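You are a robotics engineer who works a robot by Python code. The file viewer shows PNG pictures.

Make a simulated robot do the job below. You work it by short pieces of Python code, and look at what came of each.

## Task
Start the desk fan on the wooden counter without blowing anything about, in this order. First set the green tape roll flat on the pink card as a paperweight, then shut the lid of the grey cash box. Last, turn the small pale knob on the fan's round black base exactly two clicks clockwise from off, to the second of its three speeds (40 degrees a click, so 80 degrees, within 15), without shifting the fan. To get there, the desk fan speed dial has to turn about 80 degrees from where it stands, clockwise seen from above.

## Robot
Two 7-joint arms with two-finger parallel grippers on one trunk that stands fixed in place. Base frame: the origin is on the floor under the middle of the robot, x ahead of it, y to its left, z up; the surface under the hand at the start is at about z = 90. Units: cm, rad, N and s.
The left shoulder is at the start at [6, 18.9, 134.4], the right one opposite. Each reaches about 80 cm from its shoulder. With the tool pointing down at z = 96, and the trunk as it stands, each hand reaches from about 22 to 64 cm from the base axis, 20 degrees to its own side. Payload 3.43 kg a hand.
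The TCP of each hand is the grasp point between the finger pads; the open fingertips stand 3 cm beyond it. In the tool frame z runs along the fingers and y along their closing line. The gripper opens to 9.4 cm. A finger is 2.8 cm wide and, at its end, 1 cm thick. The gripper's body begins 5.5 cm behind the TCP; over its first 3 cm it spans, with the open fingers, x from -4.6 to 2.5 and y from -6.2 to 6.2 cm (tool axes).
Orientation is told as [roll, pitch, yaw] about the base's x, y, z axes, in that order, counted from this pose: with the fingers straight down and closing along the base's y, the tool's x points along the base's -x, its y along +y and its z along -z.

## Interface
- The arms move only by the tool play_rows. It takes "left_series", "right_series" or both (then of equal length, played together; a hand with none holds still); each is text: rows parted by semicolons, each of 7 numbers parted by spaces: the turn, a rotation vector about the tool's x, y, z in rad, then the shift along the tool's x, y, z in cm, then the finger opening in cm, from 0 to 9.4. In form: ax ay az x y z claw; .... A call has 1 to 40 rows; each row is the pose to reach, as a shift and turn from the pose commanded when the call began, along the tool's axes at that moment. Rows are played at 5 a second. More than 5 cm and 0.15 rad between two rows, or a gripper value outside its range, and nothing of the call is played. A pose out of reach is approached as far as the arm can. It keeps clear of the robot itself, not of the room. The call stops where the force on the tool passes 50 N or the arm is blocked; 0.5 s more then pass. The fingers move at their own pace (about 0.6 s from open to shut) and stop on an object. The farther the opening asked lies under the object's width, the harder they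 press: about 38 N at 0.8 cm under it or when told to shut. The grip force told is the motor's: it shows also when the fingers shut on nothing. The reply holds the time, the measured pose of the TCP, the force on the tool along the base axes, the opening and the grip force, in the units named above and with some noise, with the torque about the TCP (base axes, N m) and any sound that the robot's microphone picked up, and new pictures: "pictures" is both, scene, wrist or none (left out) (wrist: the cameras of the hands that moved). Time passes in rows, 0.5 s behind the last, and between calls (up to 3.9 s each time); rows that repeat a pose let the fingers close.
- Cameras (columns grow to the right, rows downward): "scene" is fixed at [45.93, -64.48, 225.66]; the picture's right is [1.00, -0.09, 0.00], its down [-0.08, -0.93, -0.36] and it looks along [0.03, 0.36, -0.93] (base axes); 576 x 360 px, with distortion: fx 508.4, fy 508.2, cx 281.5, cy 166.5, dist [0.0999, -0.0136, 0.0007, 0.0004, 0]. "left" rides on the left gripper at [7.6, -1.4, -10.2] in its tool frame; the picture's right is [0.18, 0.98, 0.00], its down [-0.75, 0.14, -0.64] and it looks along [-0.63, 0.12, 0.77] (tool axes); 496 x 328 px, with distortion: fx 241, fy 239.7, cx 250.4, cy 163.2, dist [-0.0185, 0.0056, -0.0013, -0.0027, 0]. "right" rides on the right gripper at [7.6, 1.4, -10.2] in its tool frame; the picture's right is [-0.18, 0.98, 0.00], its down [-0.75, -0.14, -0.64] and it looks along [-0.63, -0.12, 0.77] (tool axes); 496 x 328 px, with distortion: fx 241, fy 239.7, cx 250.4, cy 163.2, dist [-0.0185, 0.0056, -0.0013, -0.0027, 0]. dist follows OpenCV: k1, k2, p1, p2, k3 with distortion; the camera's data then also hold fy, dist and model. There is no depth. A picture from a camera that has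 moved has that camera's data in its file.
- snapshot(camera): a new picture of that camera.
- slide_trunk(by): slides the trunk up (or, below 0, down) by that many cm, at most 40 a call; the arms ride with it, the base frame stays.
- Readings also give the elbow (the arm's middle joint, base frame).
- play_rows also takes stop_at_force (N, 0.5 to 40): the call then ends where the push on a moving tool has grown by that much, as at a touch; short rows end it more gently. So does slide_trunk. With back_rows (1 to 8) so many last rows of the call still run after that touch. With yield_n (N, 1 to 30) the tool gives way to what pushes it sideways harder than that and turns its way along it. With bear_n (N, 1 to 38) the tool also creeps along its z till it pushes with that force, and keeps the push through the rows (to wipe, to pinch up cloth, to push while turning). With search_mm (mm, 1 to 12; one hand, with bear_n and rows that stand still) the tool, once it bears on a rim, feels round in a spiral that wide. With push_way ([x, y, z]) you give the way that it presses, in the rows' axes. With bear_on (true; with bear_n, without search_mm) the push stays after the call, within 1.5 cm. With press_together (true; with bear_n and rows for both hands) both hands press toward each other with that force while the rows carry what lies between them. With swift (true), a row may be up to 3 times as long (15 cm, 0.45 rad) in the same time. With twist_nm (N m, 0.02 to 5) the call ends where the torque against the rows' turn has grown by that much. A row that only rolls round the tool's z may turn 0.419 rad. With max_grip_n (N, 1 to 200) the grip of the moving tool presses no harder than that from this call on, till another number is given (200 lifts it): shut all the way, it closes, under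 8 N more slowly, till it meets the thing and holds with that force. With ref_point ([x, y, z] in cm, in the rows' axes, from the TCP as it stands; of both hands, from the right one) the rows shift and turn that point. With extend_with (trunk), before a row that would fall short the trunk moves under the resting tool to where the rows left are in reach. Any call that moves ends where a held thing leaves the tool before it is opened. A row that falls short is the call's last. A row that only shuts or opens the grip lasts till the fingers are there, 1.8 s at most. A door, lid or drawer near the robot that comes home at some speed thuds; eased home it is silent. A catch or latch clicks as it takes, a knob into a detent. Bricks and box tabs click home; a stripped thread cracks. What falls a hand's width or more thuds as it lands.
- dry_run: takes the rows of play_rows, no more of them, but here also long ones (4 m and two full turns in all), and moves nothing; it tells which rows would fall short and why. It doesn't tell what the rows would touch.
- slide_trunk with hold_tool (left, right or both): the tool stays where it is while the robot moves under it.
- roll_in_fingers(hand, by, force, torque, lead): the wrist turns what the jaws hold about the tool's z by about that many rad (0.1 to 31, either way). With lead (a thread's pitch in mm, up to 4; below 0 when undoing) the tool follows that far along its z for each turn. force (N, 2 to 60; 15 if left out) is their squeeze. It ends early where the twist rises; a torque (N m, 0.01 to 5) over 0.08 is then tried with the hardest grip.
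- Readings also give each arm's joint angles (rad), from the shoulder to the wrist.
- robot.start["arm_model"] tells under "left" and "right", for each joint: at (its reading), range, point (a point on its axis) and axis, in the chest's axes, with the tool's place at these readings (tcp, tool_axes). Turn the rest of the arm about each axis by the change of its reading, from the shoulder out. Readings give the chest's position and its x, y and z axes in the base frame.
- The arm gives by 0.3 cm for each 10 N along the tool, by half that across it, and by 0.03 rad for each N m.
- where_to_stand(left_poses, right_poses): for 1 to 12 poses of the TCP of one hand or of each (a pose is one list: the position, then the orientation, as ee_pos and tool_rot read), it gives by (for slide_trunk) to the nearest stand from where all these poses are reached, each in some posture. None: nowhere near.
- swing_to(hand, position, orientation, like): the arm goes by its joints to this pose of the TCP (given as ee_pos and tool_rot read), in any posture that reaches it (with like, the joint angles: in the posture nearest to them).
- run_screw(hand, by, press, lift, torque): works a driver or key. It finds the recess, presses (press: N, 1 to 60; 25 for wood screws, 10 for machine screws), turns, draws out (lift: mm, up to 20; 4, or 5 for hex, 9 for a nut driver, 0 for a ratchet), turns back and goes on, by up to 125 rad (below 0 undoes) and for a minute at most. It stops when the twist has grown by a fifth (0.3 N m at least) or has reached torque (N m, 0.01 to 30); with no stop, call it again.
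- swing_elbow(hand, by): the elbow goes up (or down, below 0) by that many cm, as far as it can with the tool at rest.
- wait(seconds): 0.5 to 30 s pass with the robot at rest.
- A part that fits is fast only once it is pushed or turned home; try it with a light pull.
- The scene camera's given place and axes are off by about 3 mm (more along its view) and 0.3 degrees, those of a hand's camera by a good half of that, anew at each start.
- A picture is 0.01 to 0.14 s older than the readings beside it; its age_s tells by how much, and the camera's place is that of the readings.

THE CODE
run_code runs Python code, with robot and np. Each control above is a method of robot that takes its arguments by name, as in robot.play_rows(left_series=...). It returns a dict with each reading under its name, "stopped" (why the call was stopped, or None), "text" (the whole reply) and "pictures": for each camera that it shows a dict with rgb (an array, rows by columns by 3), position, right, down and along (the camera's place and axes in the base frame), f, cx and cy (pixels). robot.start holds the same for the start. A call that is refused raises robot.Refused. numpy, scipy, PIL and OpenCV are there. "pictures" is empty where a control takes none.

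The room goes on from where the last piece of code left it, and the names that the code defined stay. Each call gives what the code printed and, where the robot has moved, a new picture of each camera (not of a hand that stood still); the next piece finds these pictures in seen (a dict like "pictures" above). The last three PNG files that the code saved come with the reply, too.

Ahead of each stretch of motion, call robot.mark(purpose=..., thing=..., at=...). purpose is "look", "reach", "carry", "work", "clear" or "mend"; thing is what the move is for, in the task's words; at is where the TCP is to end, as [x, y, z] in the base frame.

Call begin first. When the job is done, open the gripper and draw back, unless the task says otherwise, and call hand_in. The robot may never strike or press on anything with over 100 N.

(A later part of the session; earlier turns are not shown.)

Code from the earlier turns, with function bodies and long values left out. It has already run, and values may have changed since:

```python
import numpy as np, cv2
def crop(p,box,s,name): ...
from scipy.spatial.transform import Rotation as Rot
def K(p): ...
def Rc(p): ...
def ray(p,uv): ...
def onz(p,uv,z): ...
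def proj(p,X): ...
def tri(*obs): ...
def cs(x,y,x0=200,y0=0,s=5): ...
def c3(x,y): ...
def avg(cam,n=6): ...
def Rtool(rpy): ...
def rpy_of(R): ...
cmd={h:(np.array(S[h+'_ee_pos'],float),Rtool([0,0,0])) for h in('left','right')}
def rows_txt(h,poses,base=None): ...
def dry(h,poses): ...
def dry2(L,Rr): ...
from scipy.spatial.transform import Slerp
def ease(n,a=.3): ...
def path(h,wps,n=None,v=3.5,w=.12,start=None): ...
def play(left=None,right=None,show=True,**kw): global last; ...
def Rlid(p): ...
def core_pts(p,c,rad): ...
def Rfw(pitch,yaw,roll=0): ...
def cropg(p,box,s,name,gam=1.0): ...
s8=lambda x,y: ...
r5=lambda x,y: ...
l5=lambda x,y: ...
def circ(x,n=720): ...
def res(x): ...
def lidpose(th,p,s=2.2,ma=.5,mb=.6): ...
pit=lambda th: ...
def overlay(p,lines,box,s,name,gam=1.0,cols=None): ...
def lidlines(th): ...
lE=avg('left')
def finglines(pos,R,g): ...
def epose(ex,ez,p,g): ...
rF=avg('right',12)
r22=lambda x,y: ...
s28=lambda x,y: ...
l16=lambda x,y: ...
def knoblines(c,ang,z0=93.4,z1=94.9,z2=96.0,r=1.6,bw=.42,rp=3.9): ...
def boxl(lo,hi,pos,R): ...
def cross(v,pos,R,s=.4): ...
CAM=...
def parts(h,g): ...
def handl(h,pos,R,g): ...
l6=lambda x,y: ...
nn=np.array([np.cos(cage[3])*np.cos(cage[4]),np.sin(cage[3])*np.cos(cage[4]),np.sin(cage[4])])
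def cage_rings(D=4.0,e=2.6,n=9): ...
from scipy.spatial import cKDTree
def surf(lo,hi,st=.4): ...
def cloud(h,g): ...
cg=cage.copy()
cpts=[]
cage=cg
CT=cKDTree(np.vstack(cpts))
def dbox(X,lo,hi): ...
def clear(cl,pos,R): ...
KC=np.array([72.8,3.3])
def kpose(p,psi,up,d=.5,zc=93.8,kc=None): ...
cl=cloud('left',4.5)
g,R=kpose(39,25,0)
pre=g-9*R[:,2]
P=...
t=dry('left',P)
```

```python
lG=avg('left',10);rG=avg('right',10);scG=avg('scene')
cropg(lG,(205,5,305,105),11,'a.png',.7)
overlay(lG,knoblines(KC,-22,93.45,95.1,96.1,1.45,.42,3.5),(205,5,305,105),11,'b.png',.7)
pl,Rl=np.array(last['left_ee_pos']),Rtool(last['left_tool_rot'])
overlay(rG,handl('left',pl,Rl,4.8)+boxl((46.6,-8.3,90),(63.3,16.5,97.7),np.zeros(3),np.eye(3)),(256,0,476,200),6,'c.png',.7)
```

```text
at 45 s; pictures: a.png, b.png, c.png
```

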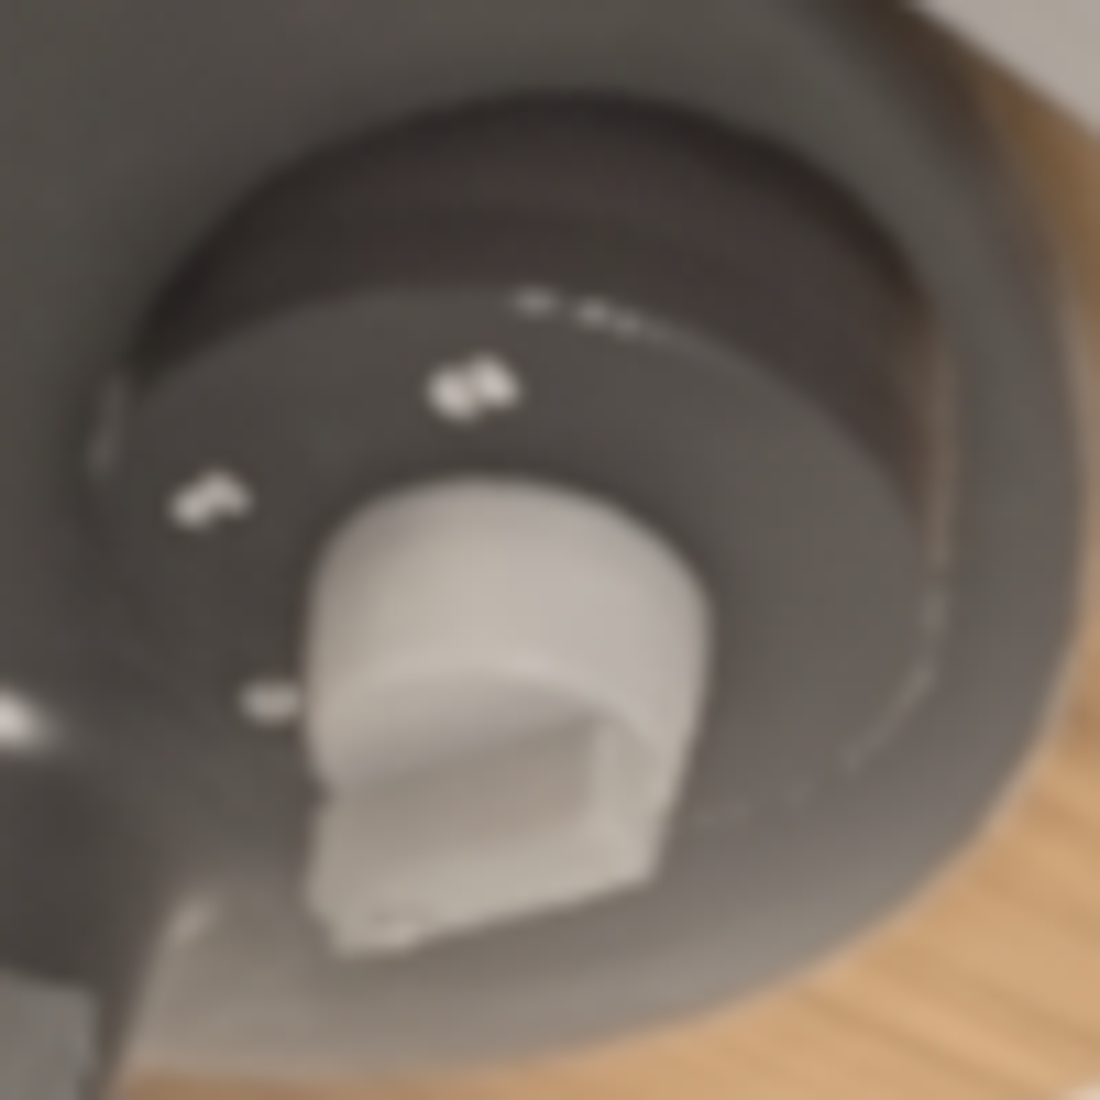

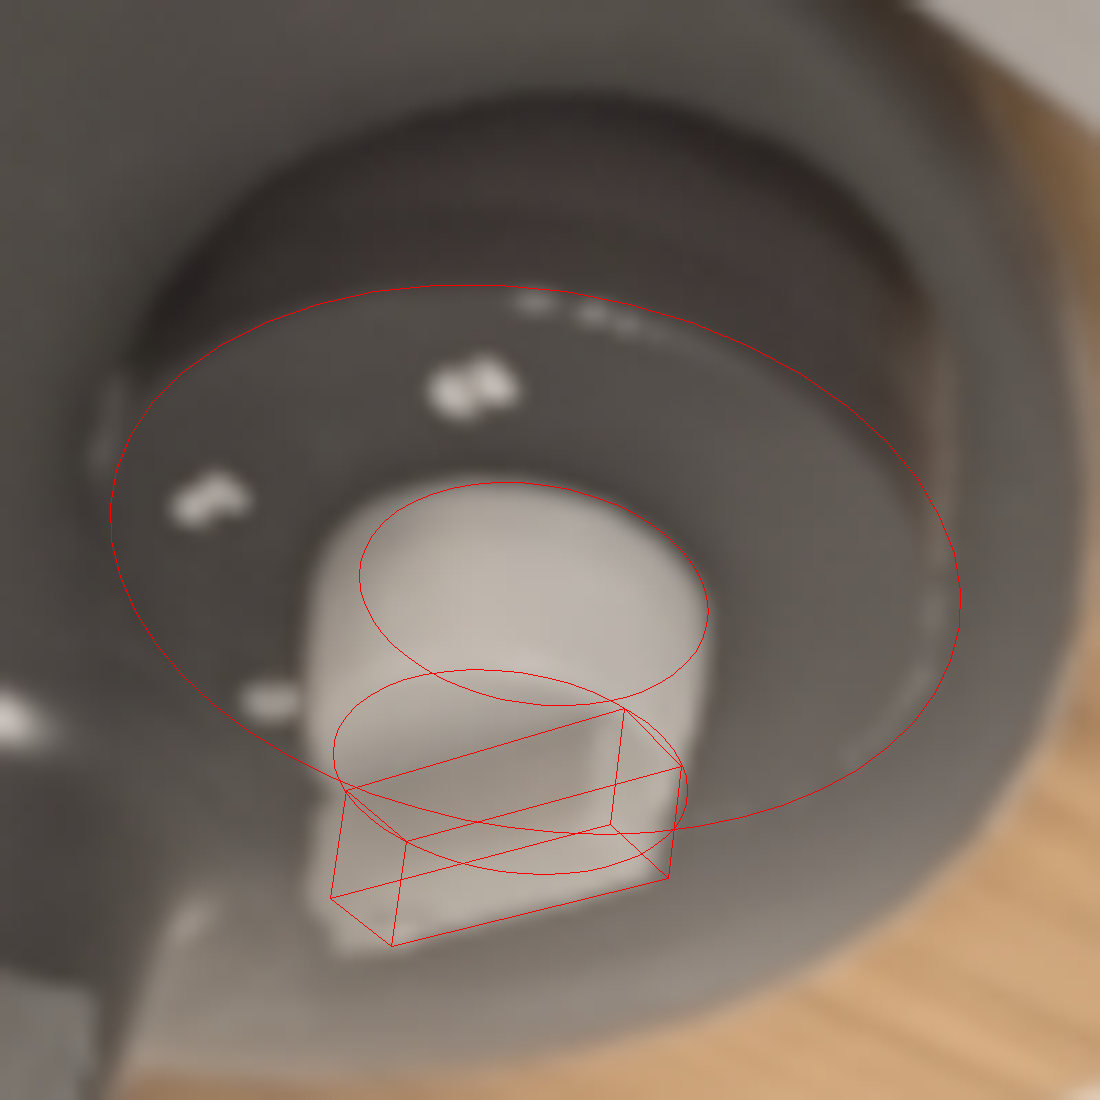

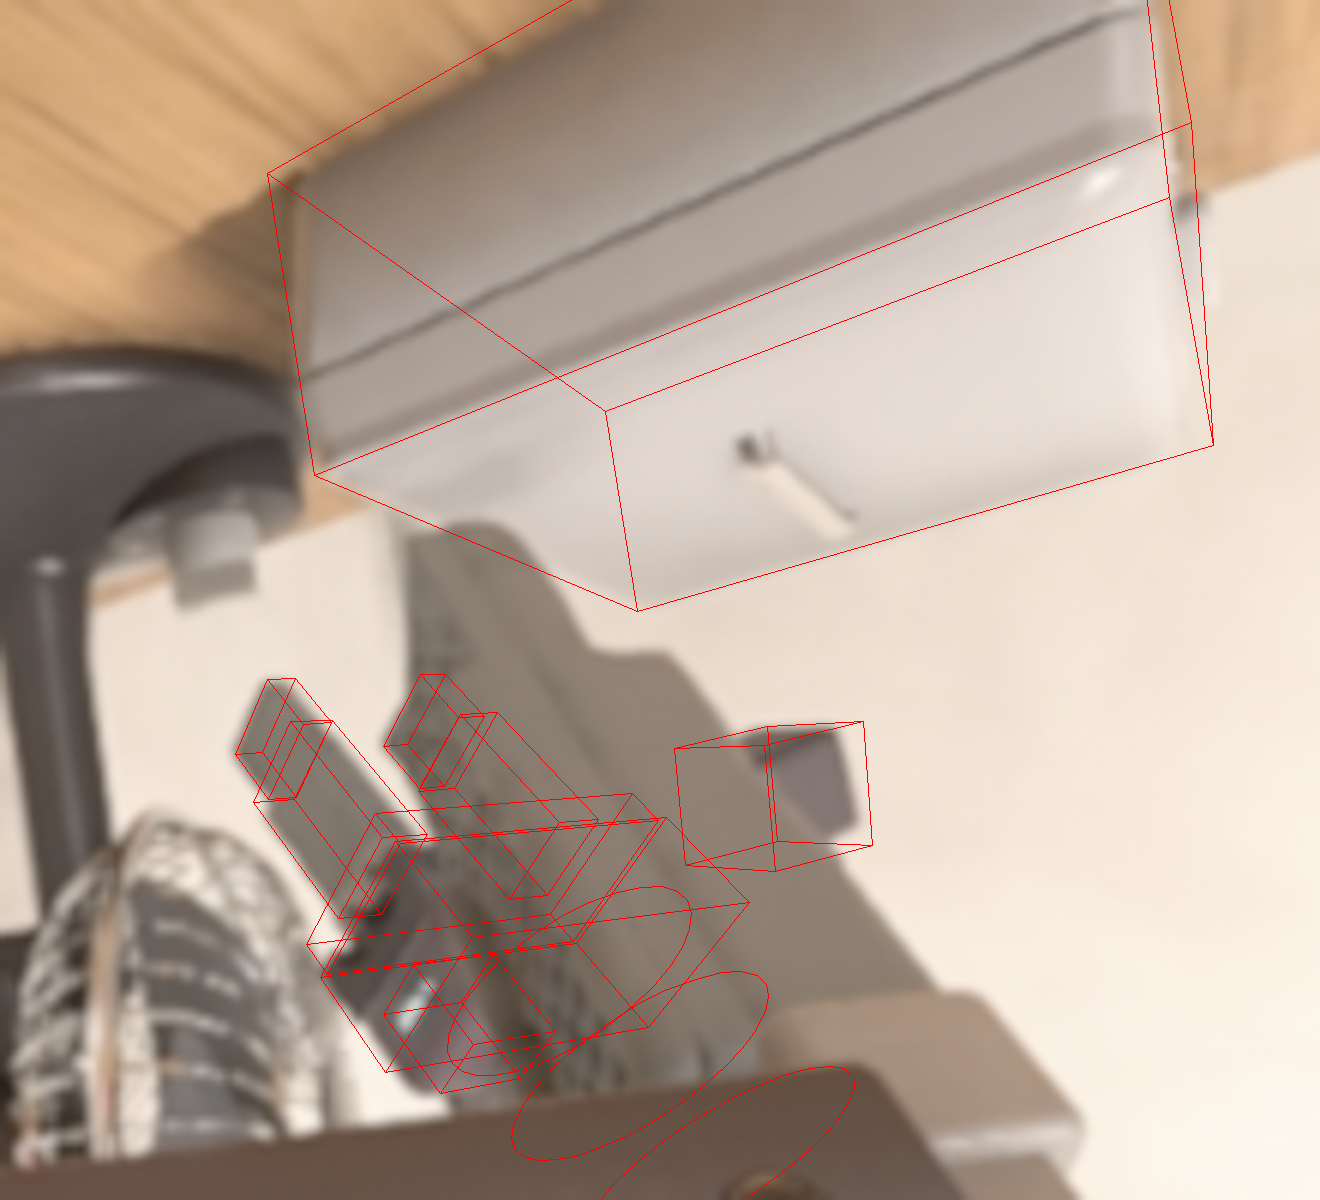

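```python
l11=lambda x,y:cs(x,y,205,5,11)
print('3',tri((lG,l11(474,388)),(rF,r22(730,460))),'2',tri((lG,l11(210,500)),(rF,r22(425,545))),'1',tri((lG,l11(272,702)),(rF,r22(362,648))))
print('bar top',tri((lG,l11(475,890)),(rF,r22(665,850)),(lE,l16(395,485))))
print('bar corners',[onz(lG,l11(*q),96.1) for q in[(305,905),(340,955),(650,880),(598,828)]])
print('labels',[onz(lG,l11(*q),93.45) for q in[(474,388),(210,500),(272,702)]])
r=robot.slide_trunk(by=-16.5,hold_tool='both');print(r['text']);last=r
```

```text
3 (array([70.93,  1.53, 93.54]), [0.01, 0.01]) 2 (array([73.64,  0.67, 93.47]), [0.09, 0.09]) 1 (array([75.58,  2.31, 93.55]), [0.06, 0.06])
bar top (array([73.1 ,  3.26, 96.03]), [0.03, 0.22, 0.19])
bar corners [array([74.164,  2.288, 96.1  ]), array([74.686,  2.92 , 96.1  ]), array([71.797,  4.113, 96.1  ]), array([71.474,  3.382, 96.1  ])]
labels [array([71.013,  1.58 , 93.45 ]), array([73.514,  0.655, 93.45 ]), array([75.625,  2.348, 93.45 ])]
time_s: 47.0
left_ee_pos: [66.42, 0.38, 104.23]
left_tool_rot: [-0.002, -0.675, 0.435]
left_contact_force: [0.3, -0.3, -0.1]
left_wrist_torque: [-0.01, 0.01, 0.04]
left_grip_width: 4.79
left_grasp_force: 0.1
left_joint angles: [-0.456, 1.293, 0.347, 0.616, -0.944, 0.639, 1.602]
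left_elbow: [33.59, 5.5, 134.76]
right_ee_pos: [56.01, -31.21, 109.23]
right_tool_rot: [-0.001, -0.841, 0.958]
right_contact_force: [0.4, 0.8, 0.6]
right_wrist_torque: [0.01, -0.01, -0.02]
right_grip_width: 8.93
right_grasp_force: 0.1
right_joint angles: [0.539, 0.942, 0.496, 1.079, 1.136, 0.96, -2.353]
right_elbow: [30.99, -33.79, 142.8]
right hand out of reach, approached as far as the arm can: row 1
trunk travel left (down, up): [-92.1, 6.9]
chest position: [0.3, -0.07, 134.9]
chest axes: [[1.0, 0.0, -0.0026], [0.0, 1.0, 0.0015], [0.0026, -0.0015, 1.0]]
at 47 s; pictures: scene
```

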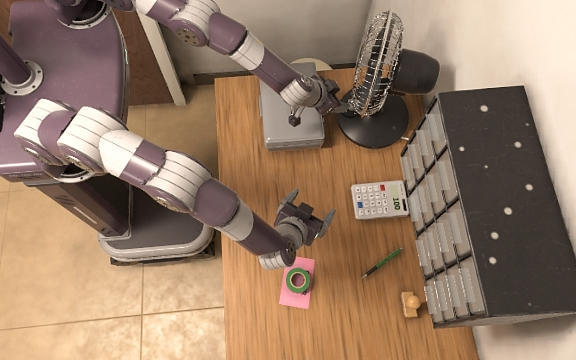

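```python
for h in('left','right'): cmd[h]=(np.array(last[h+'_ee_pos'],float),cmd[h][1])
def vcam(h,pos,R):
    q=dict(rG);c,Q=CAM[h];q['position']=pos+R@c;M=R@Q;q['right'],q['down'],q['along']=M.T;return q
for pos in([56,-31,126],[55,-27,126],[53,-24,126]):
    for p,y in((48,55),(55,55),(55,48),(60,45)):
        R=Rfw(p,y);q=vcam('right',np.array(pos)-[0,0,16.5],R)
        print(pos,p,y,proj(q,[[73,3.2,95],[72,3,105],[60,0,98]]).round(0).tolist(),dry('right',[(pos,R,9)])[:110])
```

```text
[56, -31, 126] 48 55 [[290.0, 93.0], [301.0, 139.0], [349.0, 82.0]] right hand would fall short: row 1 (row 1: joint 3, 6 at its end (1 is at the shoulder); short by 8.4 cm and 0
[56, -31, 126] 55 55 [[287.0, 68.0], [298.0, 117.0], [349.0, 58.0]] right hand would fall short: row 1 (row 1: joint 6 at its end (1 is at the shoulder); short by 13.3 cm and 0.0
[56, -31, 126] 55 48 [[311.0, 63.0], [321.0, 113.0], [375.0, 50.0]] right hand would fall short: row 1 (row 1: joint 3, 6 at its end (1 is at the shoulder); short by 7.4 cm and 0
[56, -31, 126] 60 45 [[320.0, 40.0], [330.0, 94.0], [389.0, 27.0]] right hand would fall short: row 1 (row 1: joint 3, 6 at its end (1 is at the shoulder); short by 9.5 cm and 0
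[55, -27, 126] 48 55 [[275.0, 92.0], [286.0, 140.0], [333.0, 80.0]] right hand would fall short: row 1 (row 1: joint 3, 6 at its end (1 is at the shoulder); short by 1.2 cm and 0
[55, -27, 126] 55 55 [[272.0, 67.0], [283.0, 118.0], [333.0, 56.0]] right hand would fall short: row 1 (row 1: joint 3, 6 at its end (1 is at the shoulder); short by 9.8 cm and 0
[55, -27, 126] 55 48 [[294.0, 62.0], [305.0, 114.0], [357.0, 48.0]] every row is in reach
[55, -27, 126] 60 45 [[303.0, 40.0], [313.0, 96.0], [369.0, 26.0]] right hand would fall short: row 1 (row 1: joint 6 at its end (1 is at the shoulder); short by 6.0 cm and 0.10
[53, -24, 126] 48 55 [[258.0, 92.0], [268.0, 142.0], [312.0, 80.0]] every row is in reach
[53, -24, 126] 55 55 [[254.0, 68.0], [265.0, 120.0], [311.0, 57.0]] right hand would fall short: row 1 (row 1: joint 6 at its end (1 is at the shoulder); short by 7.9 cm and 0.05
[53, -24, 126] 55 48 [[276.0, 64.0], [287.0, 117.0], [333.0, 51.0]] every row is in reach
[53, -24, 126] 60 45 [[283.0, 43.0], [294.0, 99.0], [343.0, 29.0]] every row is in reach
at 47 s; pictures: scene
```

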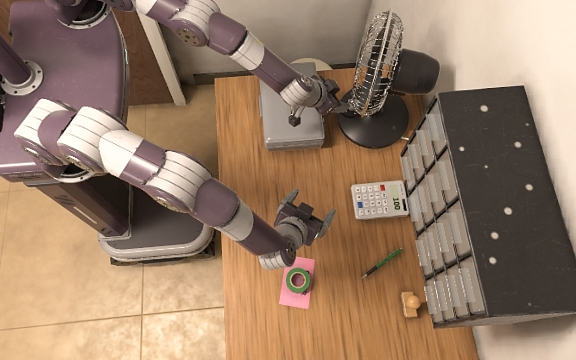

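```python
E=[53.5,-25,125.5]
P=path('right',[(E,Rfw(53,48),9.0)])
t=dry('right',P);print(len(P),t)
if 'every row' in t:
    robot.mark(purpose='clear',thing='wooden counter',at=E)
    r=play(right=P,show=False);print(r['stopped'],r['right_ee_pos'])
    if not r['stopped'] and r['right_ee_pos'][2]>124:
        robot.mark(purpose='reach',thing='small pale knob on the fan base',at=list(g))
        r=robot.slide_trunk(by=-16.5,hold_tool='left');print(r['text']);last=r
```

```text
7 every row is in reach
None [53.31, -24.79, 125.41]
time_s: 56.5
left_ee_pos: [66.51, 0.32, 104.11]
left_tool_rot: [-0.002, -0.675, 0.435]
left_contact_force: [-0.2, 0.2, 0.0]
left_wrist_torque: [0.02, -0.02, 0.0]
left_grip_width: 4.79
left_grasp_force: 0.0
left_joint angles: [-0.456, 0.918, 0.407, 0.77, -0.794, 0.745, 1.407]
left_elbow: [31.91, 6.26, 130.88]
right_ee_pos: [53.42, -25.01, 109.76]
right_tool_rot: [-0.003, -0.931, 0.838]
right_contact_force: [-0.2, -0.5, 0.2]
right_wrist_torque: [-0.01, 0.0, 0.03]
right_grip_width: 8.93
right_grasp_force: 0.1
right_joint angles: [0.464, 0.337, 0.688, 1.435, 1.309, 0.925, -2.285]
right_elbow: [24.52, -27.88, 141.09]
right hand out of reach, approached as far as the arm can: row 1
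trunk travel left (down, up): [-77.9, 21.1]
chest position: [0.24, -0.11, 120.77]
chest axes: [[1.0, 0.0, -0.0022], [0.0, 1.0, 0.0011], [0.0022, -0.0011, 1.0]]
at 57 s; pictures: scene, right
```

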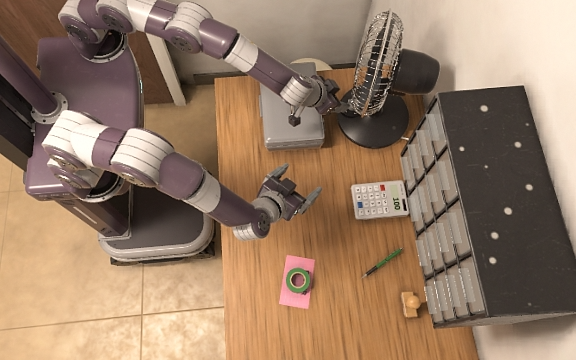

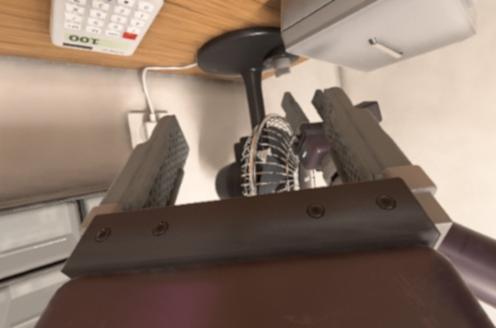

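```python
cmd['left']=(np.array(last['left_ee_pos'],float),cmd['left'][1])
cmd['right']=(np.array(last['right_ee_pos'],float),Rtool(last['right_tool_rot']))
KC=np.array([73.03,3.2])
lH=avg('left',10);rH=avg('right',10)
overlay(lH,knoblines(KC,-22,93.47,95.05,96.07,1.56,.38,3.5),(205,5,305,105),10,'a.png',.7)
pl,Rl=np.array(last['left_ee_pos']),Rtool(last['left_tool_rot'])
overlay(rH,knoblines(KC,-22,93.47,95.05,96.07,1.56,.38,3.5)+handl('left',pl,Rl,4.8),(226,20,406,200),6,'b.png',.7)
overlay(lH,finglines(pl,Rl,4.79),(130,70,380,220),5,'c.png',.7)
for p in(39,40,41):
    for psi0 in(23,26):
        P=[(*kpose(p,psi,0),4.8) for psi in np.linspace(psi0,psi0-82,21)]
        print(p,psi0,dry('left',P)[:130],[clear(cl,*kpose(p,s,0)) for s in(psi0,0,psi0-82)])
```

```text
39 23 left hand would fall short: row 21 (row 21: joint 6 at its end (1 is at the shoulder); short by 0.2 cm and 0.052 rad; no clear pos [((0.34, 'motor'), (1.05, 'cam')), ((0.97, 'motor'), (0.78, 'cam')), ((0.52, 'motor'), (1.36, 'cam'))]
39 26 every row is in reach [((0.27, 'motor'), (1.05, 'cam')), ((0.97, 'motor'), (0.78, 'cam')), ((0.61, 'motor'), (1.29, 'cam'))]
40 23 every row is in reach [((0.46, 'motor'), (0.81, 'cam')), ((1.14, 'motor'), (0.58, 'cam')), ((0.66, 'motor'), (1.13, 'cam'))]
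40 26 every row is in reach [((0.38, 'motor'), (0.81, 'cam')), ((1.14, 'motor'), (0.58, 'cam')), ((0.75, 'motor'), (1.06, 'cam'))]
41 23 every row is in reach [((0.6, 'motor'), (0.57, 'cam')), ((1.3, 'motor'), (0.47, 'cam')), ((0.8, 'motor'), (0.89, 'cam'))]
41 26 every row is in reach [((0.5, 'motor'), (0.57, 'cam')), ((1.3, 'motor'), (0.47, 'cam')), ((0.9, 'motor'), (0.82, 'cam'))]
at 57 s; pictures: scene, a.png, b.png, c.png
```

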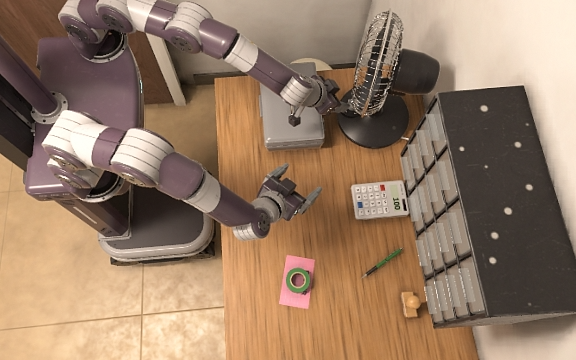

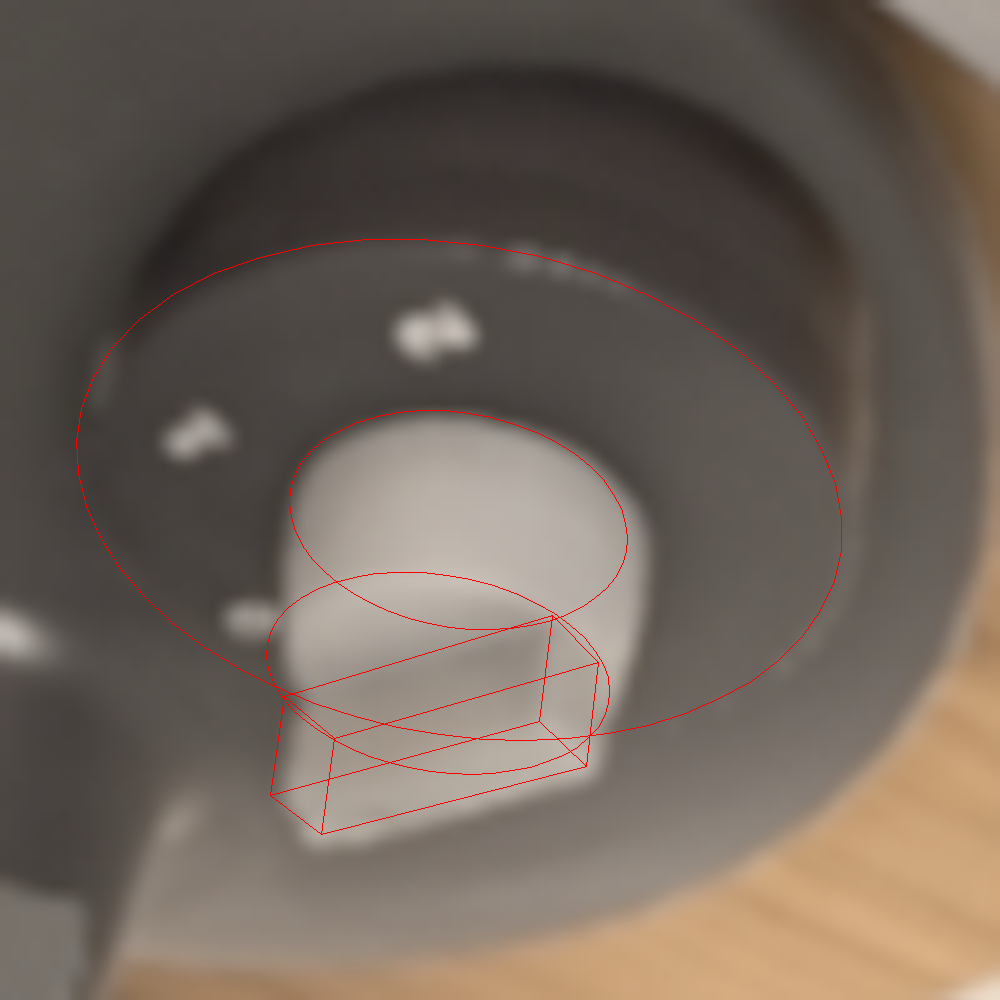

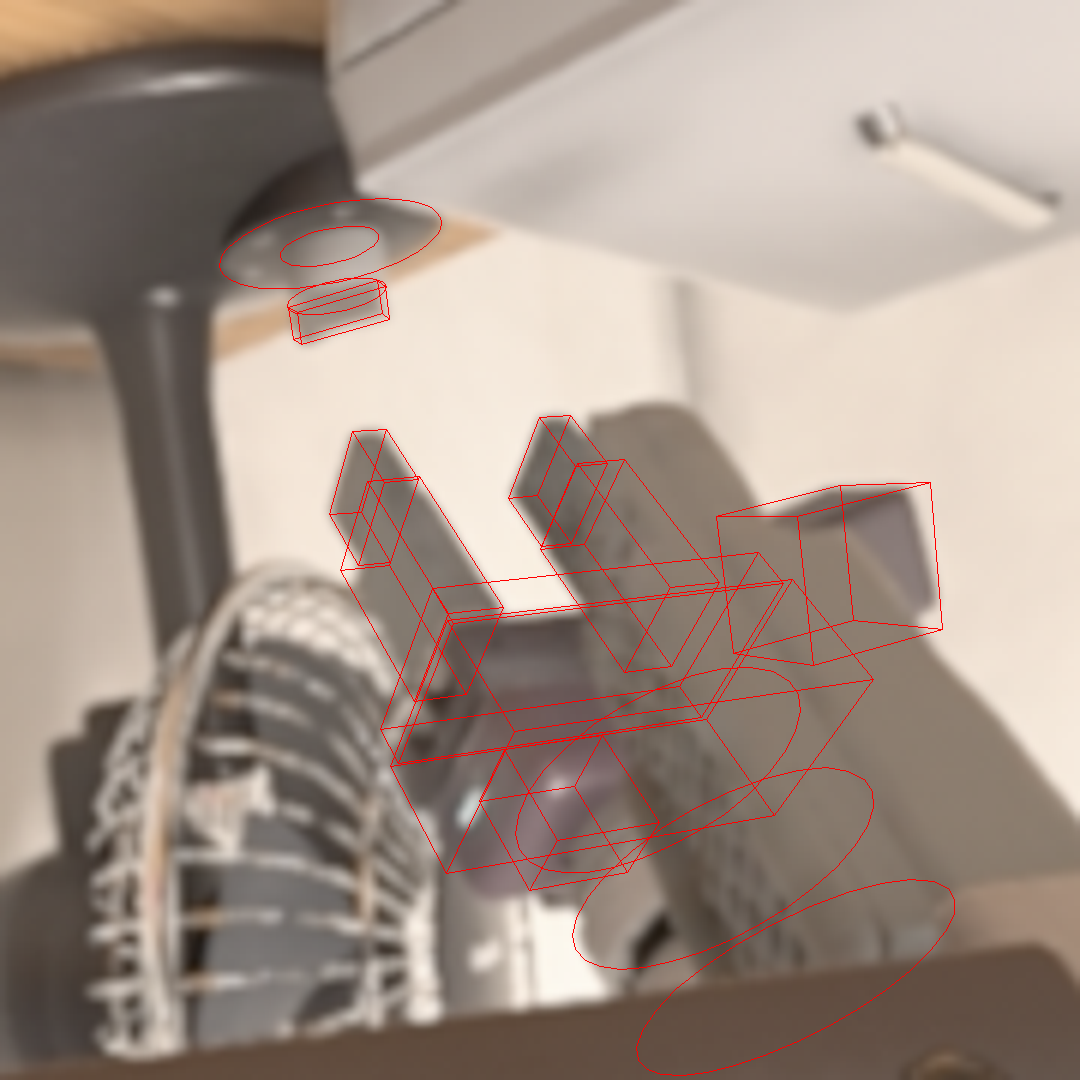

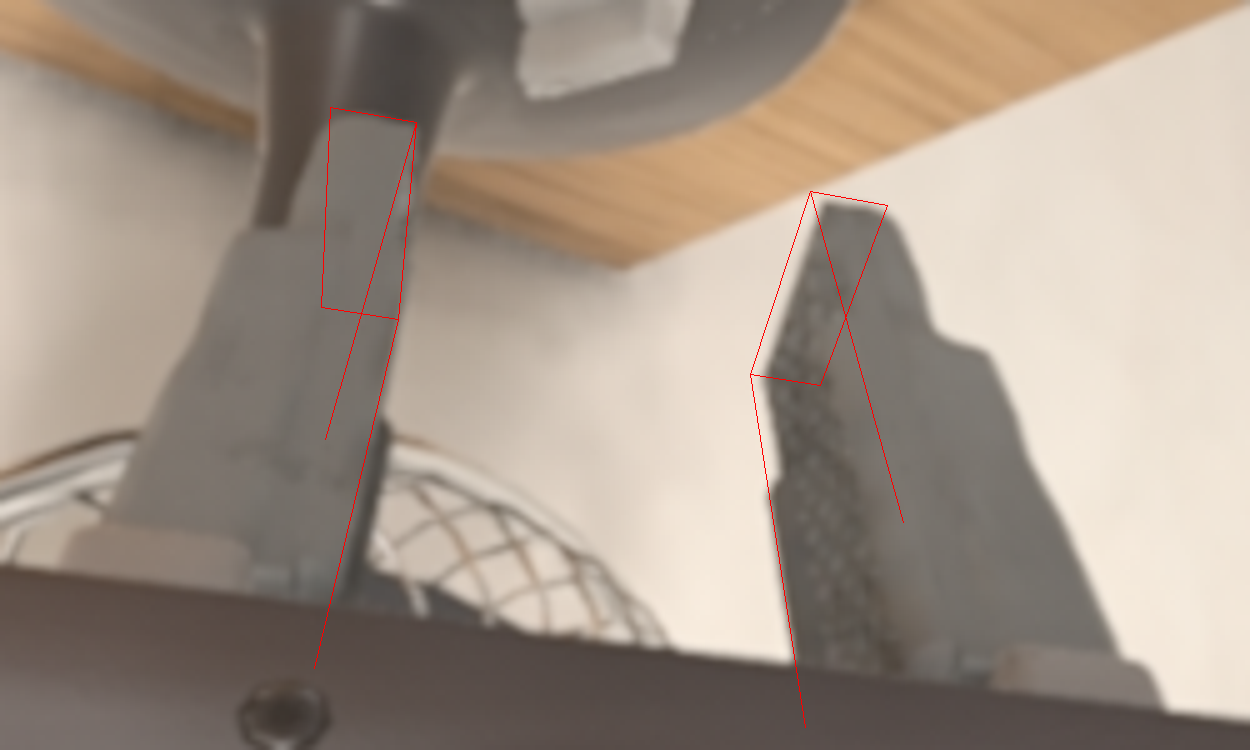

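```python
KC=np.array([73.0,3.24]);PK=40.5;PS0=23.5;DD=.6;ZC=93.8
g,R=kpose(PK,PS0,0,DD,ZC)
P=path('left',[(g-3*R[:,2]+[-.25,0,0],R,4.8),(g,R,4.8)],n=12)
print([clear(cl,p_,R_)[0][0] for p_,R_,_ in P])
t=dry('left',P);print(t)
if 'every row' in t:
    robot.mark(purpose='reach',thing='small pale knob on the fan base',at=list(g))
    r=play(left=P,stop_at_force=3.5)
lI=avg('left',8);rI=avg('right',8)
pl,Rl=np.array(last['left_ee_pos']),Rtool(last['left_tool_rot'])
overlay(lI,knoblines(KC,-22,93.47,95.05,96.07,1.56,.38,3.5),(160,50,340,200),7,'a.png',.7)
cropg(rI,(226,20,406,200),6,'b.png',.7)
```

```text
[2.08, 1.99, 1.87, 1.74, 1.64, 1.57, 1.41, 1.18, 0.95, 0.76, 0.65, 0.62]
every row is in reach
time_s: 60.8
left_ee_pos: [71.64, 2.55, 96.99]
left_tool_rot: [0.0, -0.701, 0.411]
left_contact_force: [-0.3, 0.4, -0.6]
left_wrist_torque: [0.0, 0.02, 0.01]
left_grip_width: 4.79
left_grasp_force: 0.1
left_joint angles: [-0.384, 1.351, 0.182, 0.483, -0.75, 0.74, 1.264]
left_elbow: [35.14, 7.25, 121.2]
right_ee_pos: [53.43, -25.01, 109.76]
right_tool_rot: [-0.003, -0.931, 0.838]
right_contact_force: [0.6, -0.7, 0.1]
right_wrist_torque: [0.01, -0.01, 0.0]
right_grip_width: 8.93
right_grasp_force: 0.0
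right_joint angles: [0.464, 0.337, 0.688, 1.435, 1.309, 0.927, -2.285]
right_elbow: [24.52, -27.88, 141.09]
left joints allow a turn about the tool's z of: [4.189, -1.92]
trunk travel left (down, up): [-77.9, 21.1]
chest position: [0.26, -0.1, 120.77]
chest axes: [[1.0, 0.0, -0.0024], [0.0, 1.0, 0.0011], [0.0024, -0.0011, 1.0]]
at 61 s; pictures: scene, left, a.png, b.png
```

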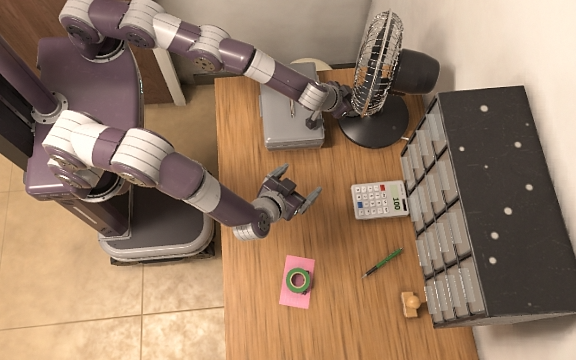

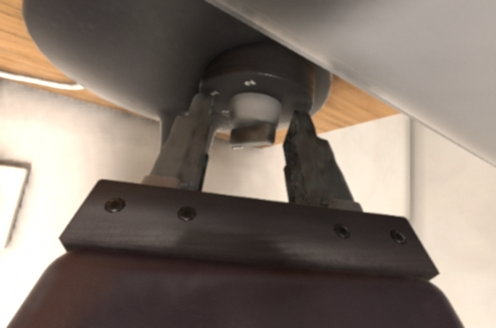

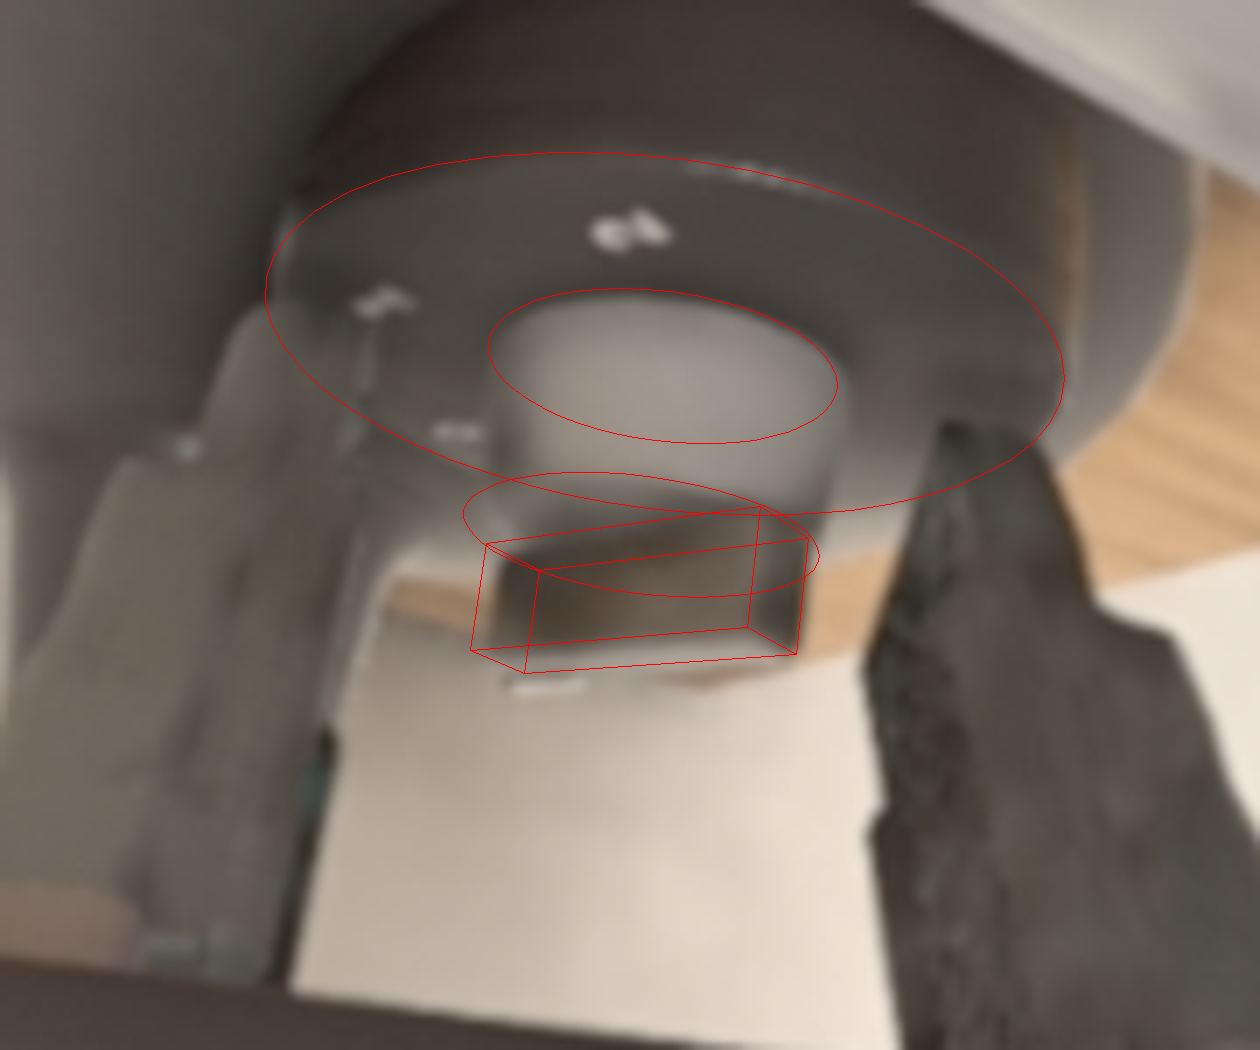

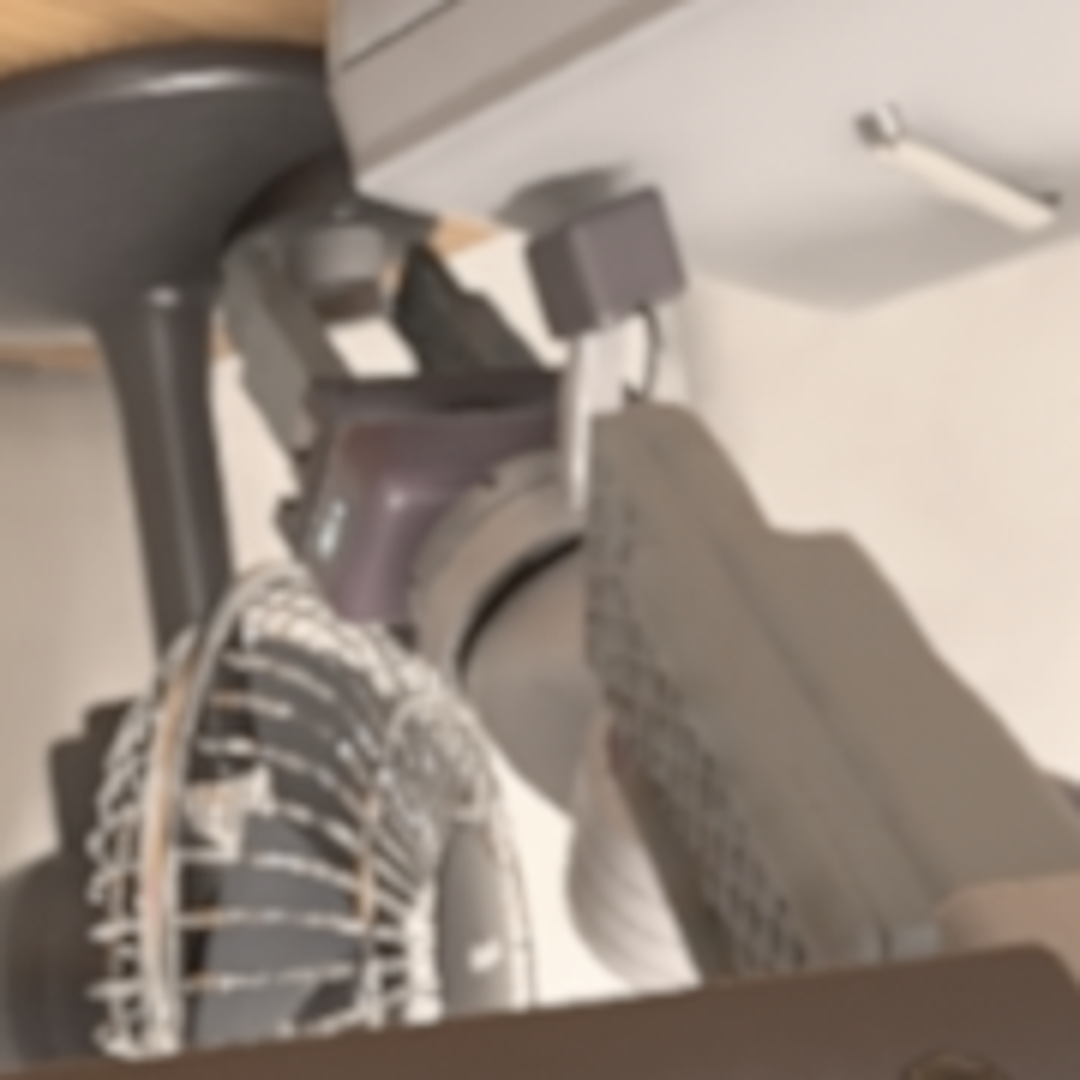

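```python
c_,Q_=CAM['left']
print(lI['position']-Rl@c_)
cmd['left']=(pl.copy(),cmd['left'][1])
KC=np.array([72.98,3.28])
g,R=kpose(PK,PS0,0,DD,ZC)
r=play(left=[(g,R,2.0)]*4,max_grip_n=16)
lJ=avg('left',8)
pl,Rl=np.array(last['left_ee_pos']),Rtool(last['left_tool_rot'])
overlay(lJ,knoblines(KC,-22,93.47,95.05,96.07,1.56,.38,3.5),(160,50,340,200),7,'a.png',.7)
```

```text
[71.496  2.532 96.987]
time_s: 61.9
left_ee_pos: [71.59, 2.74, 97.03]
left_tool_rot: [-0.003, -0.702, 0.412]
left_contact_force: [-0.5, -0.7, -0.3]
left_mean force: [-0.06, -0.25, -0.06]
left_wrist_torque: [0.02, 0.02, 0.05]
left_grip_width: 3.08
left_grasp_force: 11.9
left_joint angles: [-0.38, 1.333, 0.197, 0.494, -0.756, 0.726, 1.272]
left_elbow: [35.42, 7.18, 121.6]
right_ee_pos: [53.4, -25.03, 109.77]
right_tool_rot: [-0.003, -0.931, 0.838]
right_contact_force: [0.6, -0.5, -0.4]
right_mean force: [-0.07, -0.18, 0.02]
right_wrist_torque: [0.02, 0.02, -0.01]
right_grip_width: 8.93
right_grasp_force: 0.0
right_joint angles: [0.464, 0.337, 0.688, 1.435, 1.309, 0.927, -2.285]
right_elbow: [24.52, -27.88, 141.09]
left joints allow a turn about the tool's z of: [4.189, -1.92]
trunk travel left (down, up): [-77.9, 21.1]
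chest position: [0.22, -0.12, 120.77]
chest axes: [[1.0, -0.0001, -0.0021], [0.0001, 1.0, 0.0013], [0.0021, -0.0013, 1.0]]
at 62 s; pictures: scene, left, a.png
```

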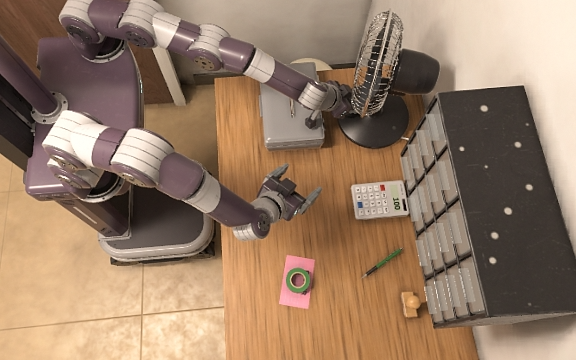

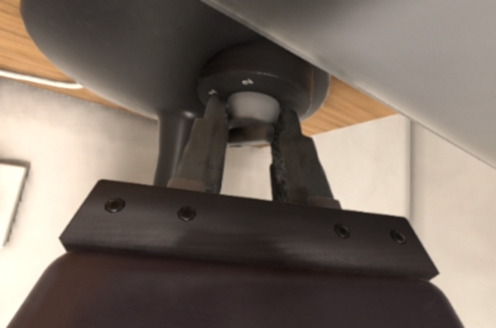

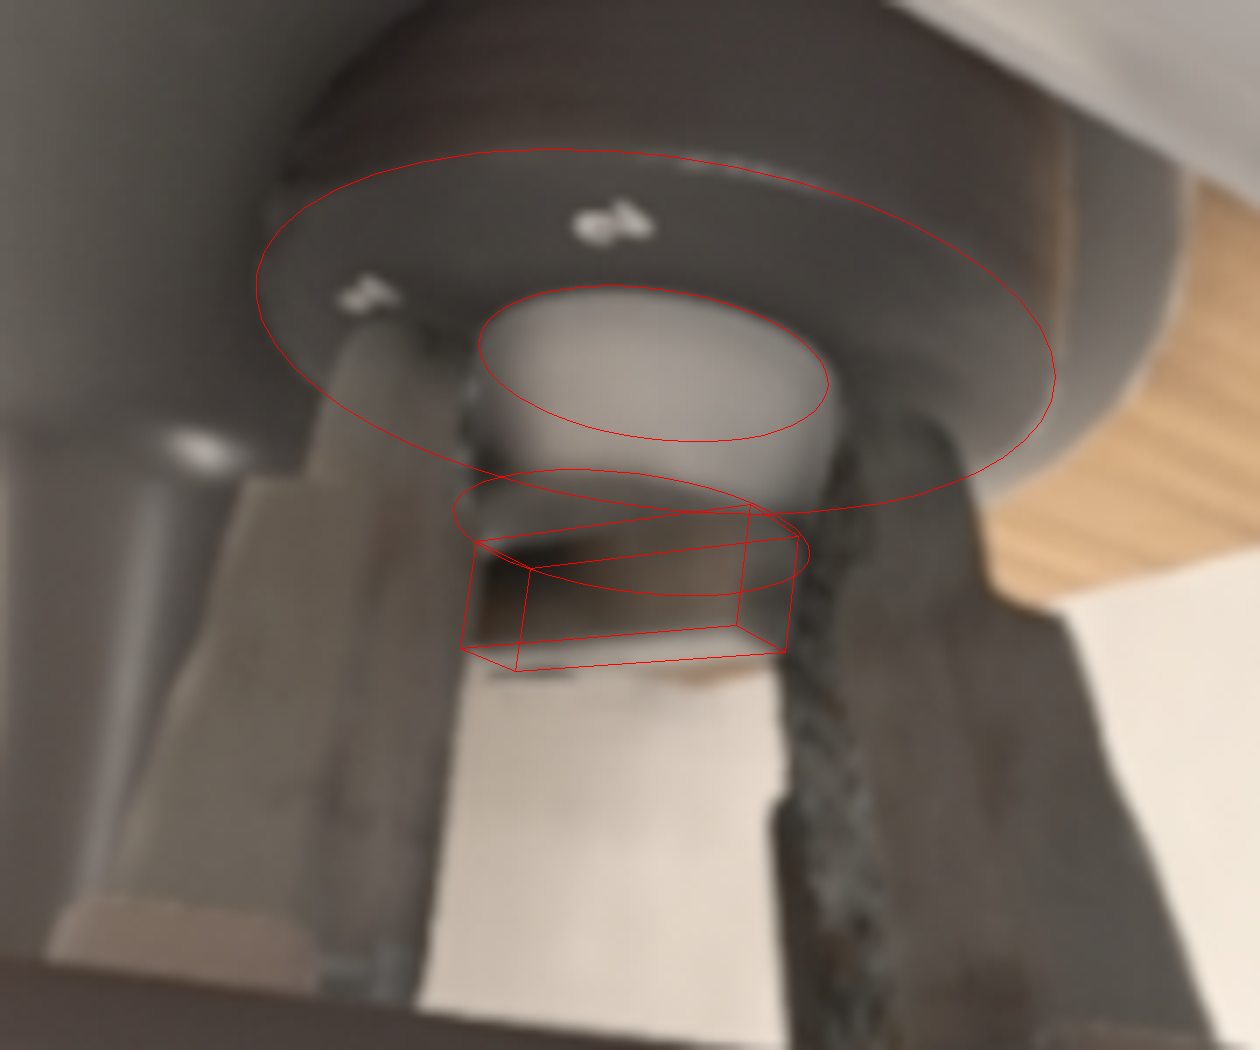

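```python
robot.mark(purpose='work',thing='small pale knob on the fan base',at=list(kpose(PK,PS0-80,0,DD,ZC)[0]))
P=[(*kpose(PK,PS0-40*s,0,DD,ZC),2.0) for s in ease(13,.25)]
r=play(left=P,stop_at_force=7)
lK=avg('left',8);rK=avg('right',6)
pl,Rl=np.array(last['left_ee_pos']),Rtool(last['left_tool_rot'])
overlay(lK,knoblines(KC,-22-(PS0-np.degrees(last['left_tool_rot'][2])),93.47,95.05,96.07,1.56,.38,3.5),(160,50,340,200),7,'a.png',.7)
cropg(rK,(186,10,406,200),5,'b.png',.7)
```

```text
time_s: 65.0
left_ee_pos: [71.52, 3.57, 97.07]
left_tool_rot: [-0.009, -0.704, -0.29]
left_contact_force: [-1.6, -0.7, 1.2]
left_wrist_torque: [-0.09, 0.02, -0.03]
left_grip_width: 3.08
left_grasp_force: 14.5
left_joint angles: [-0.209, 1.18, 0.12, 0.972, 0.354, 0.18, -0.412]
left_elbow: [36.37, 12.59, 127.81]
right_ee_pos: [53.42, -24.98, 109.76]
right_tool_rot: [-0.003, -0.931, 0.838]
right_contact_force: [-0.2, -0.3, 1.3]
right_wrist_torque: [0.01, 0.0, 0.01]
right_grip_width: 8.93
right_grasp_force: 0.0
right_joint angles: [0.464, 0.339, 0.688, 1.433, 1.307, 0.927, -2.285]
right_elbow: [24.52, -28.12, 140.82]
left joints allow a turn about the tool's z of: [2.793, -3.491]
trunk travel left (down, up): [-77.9, 21.1]
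chest position: [0.22, -0.07, 120.77]
chest axes: [[1.0, -0.0001, -0.0021], [0.0001, 1.0, 0.0008], [0.0021, -0.0008, 1.0]]
at 65 s; pictures: scene, left, a.png, b.png
```

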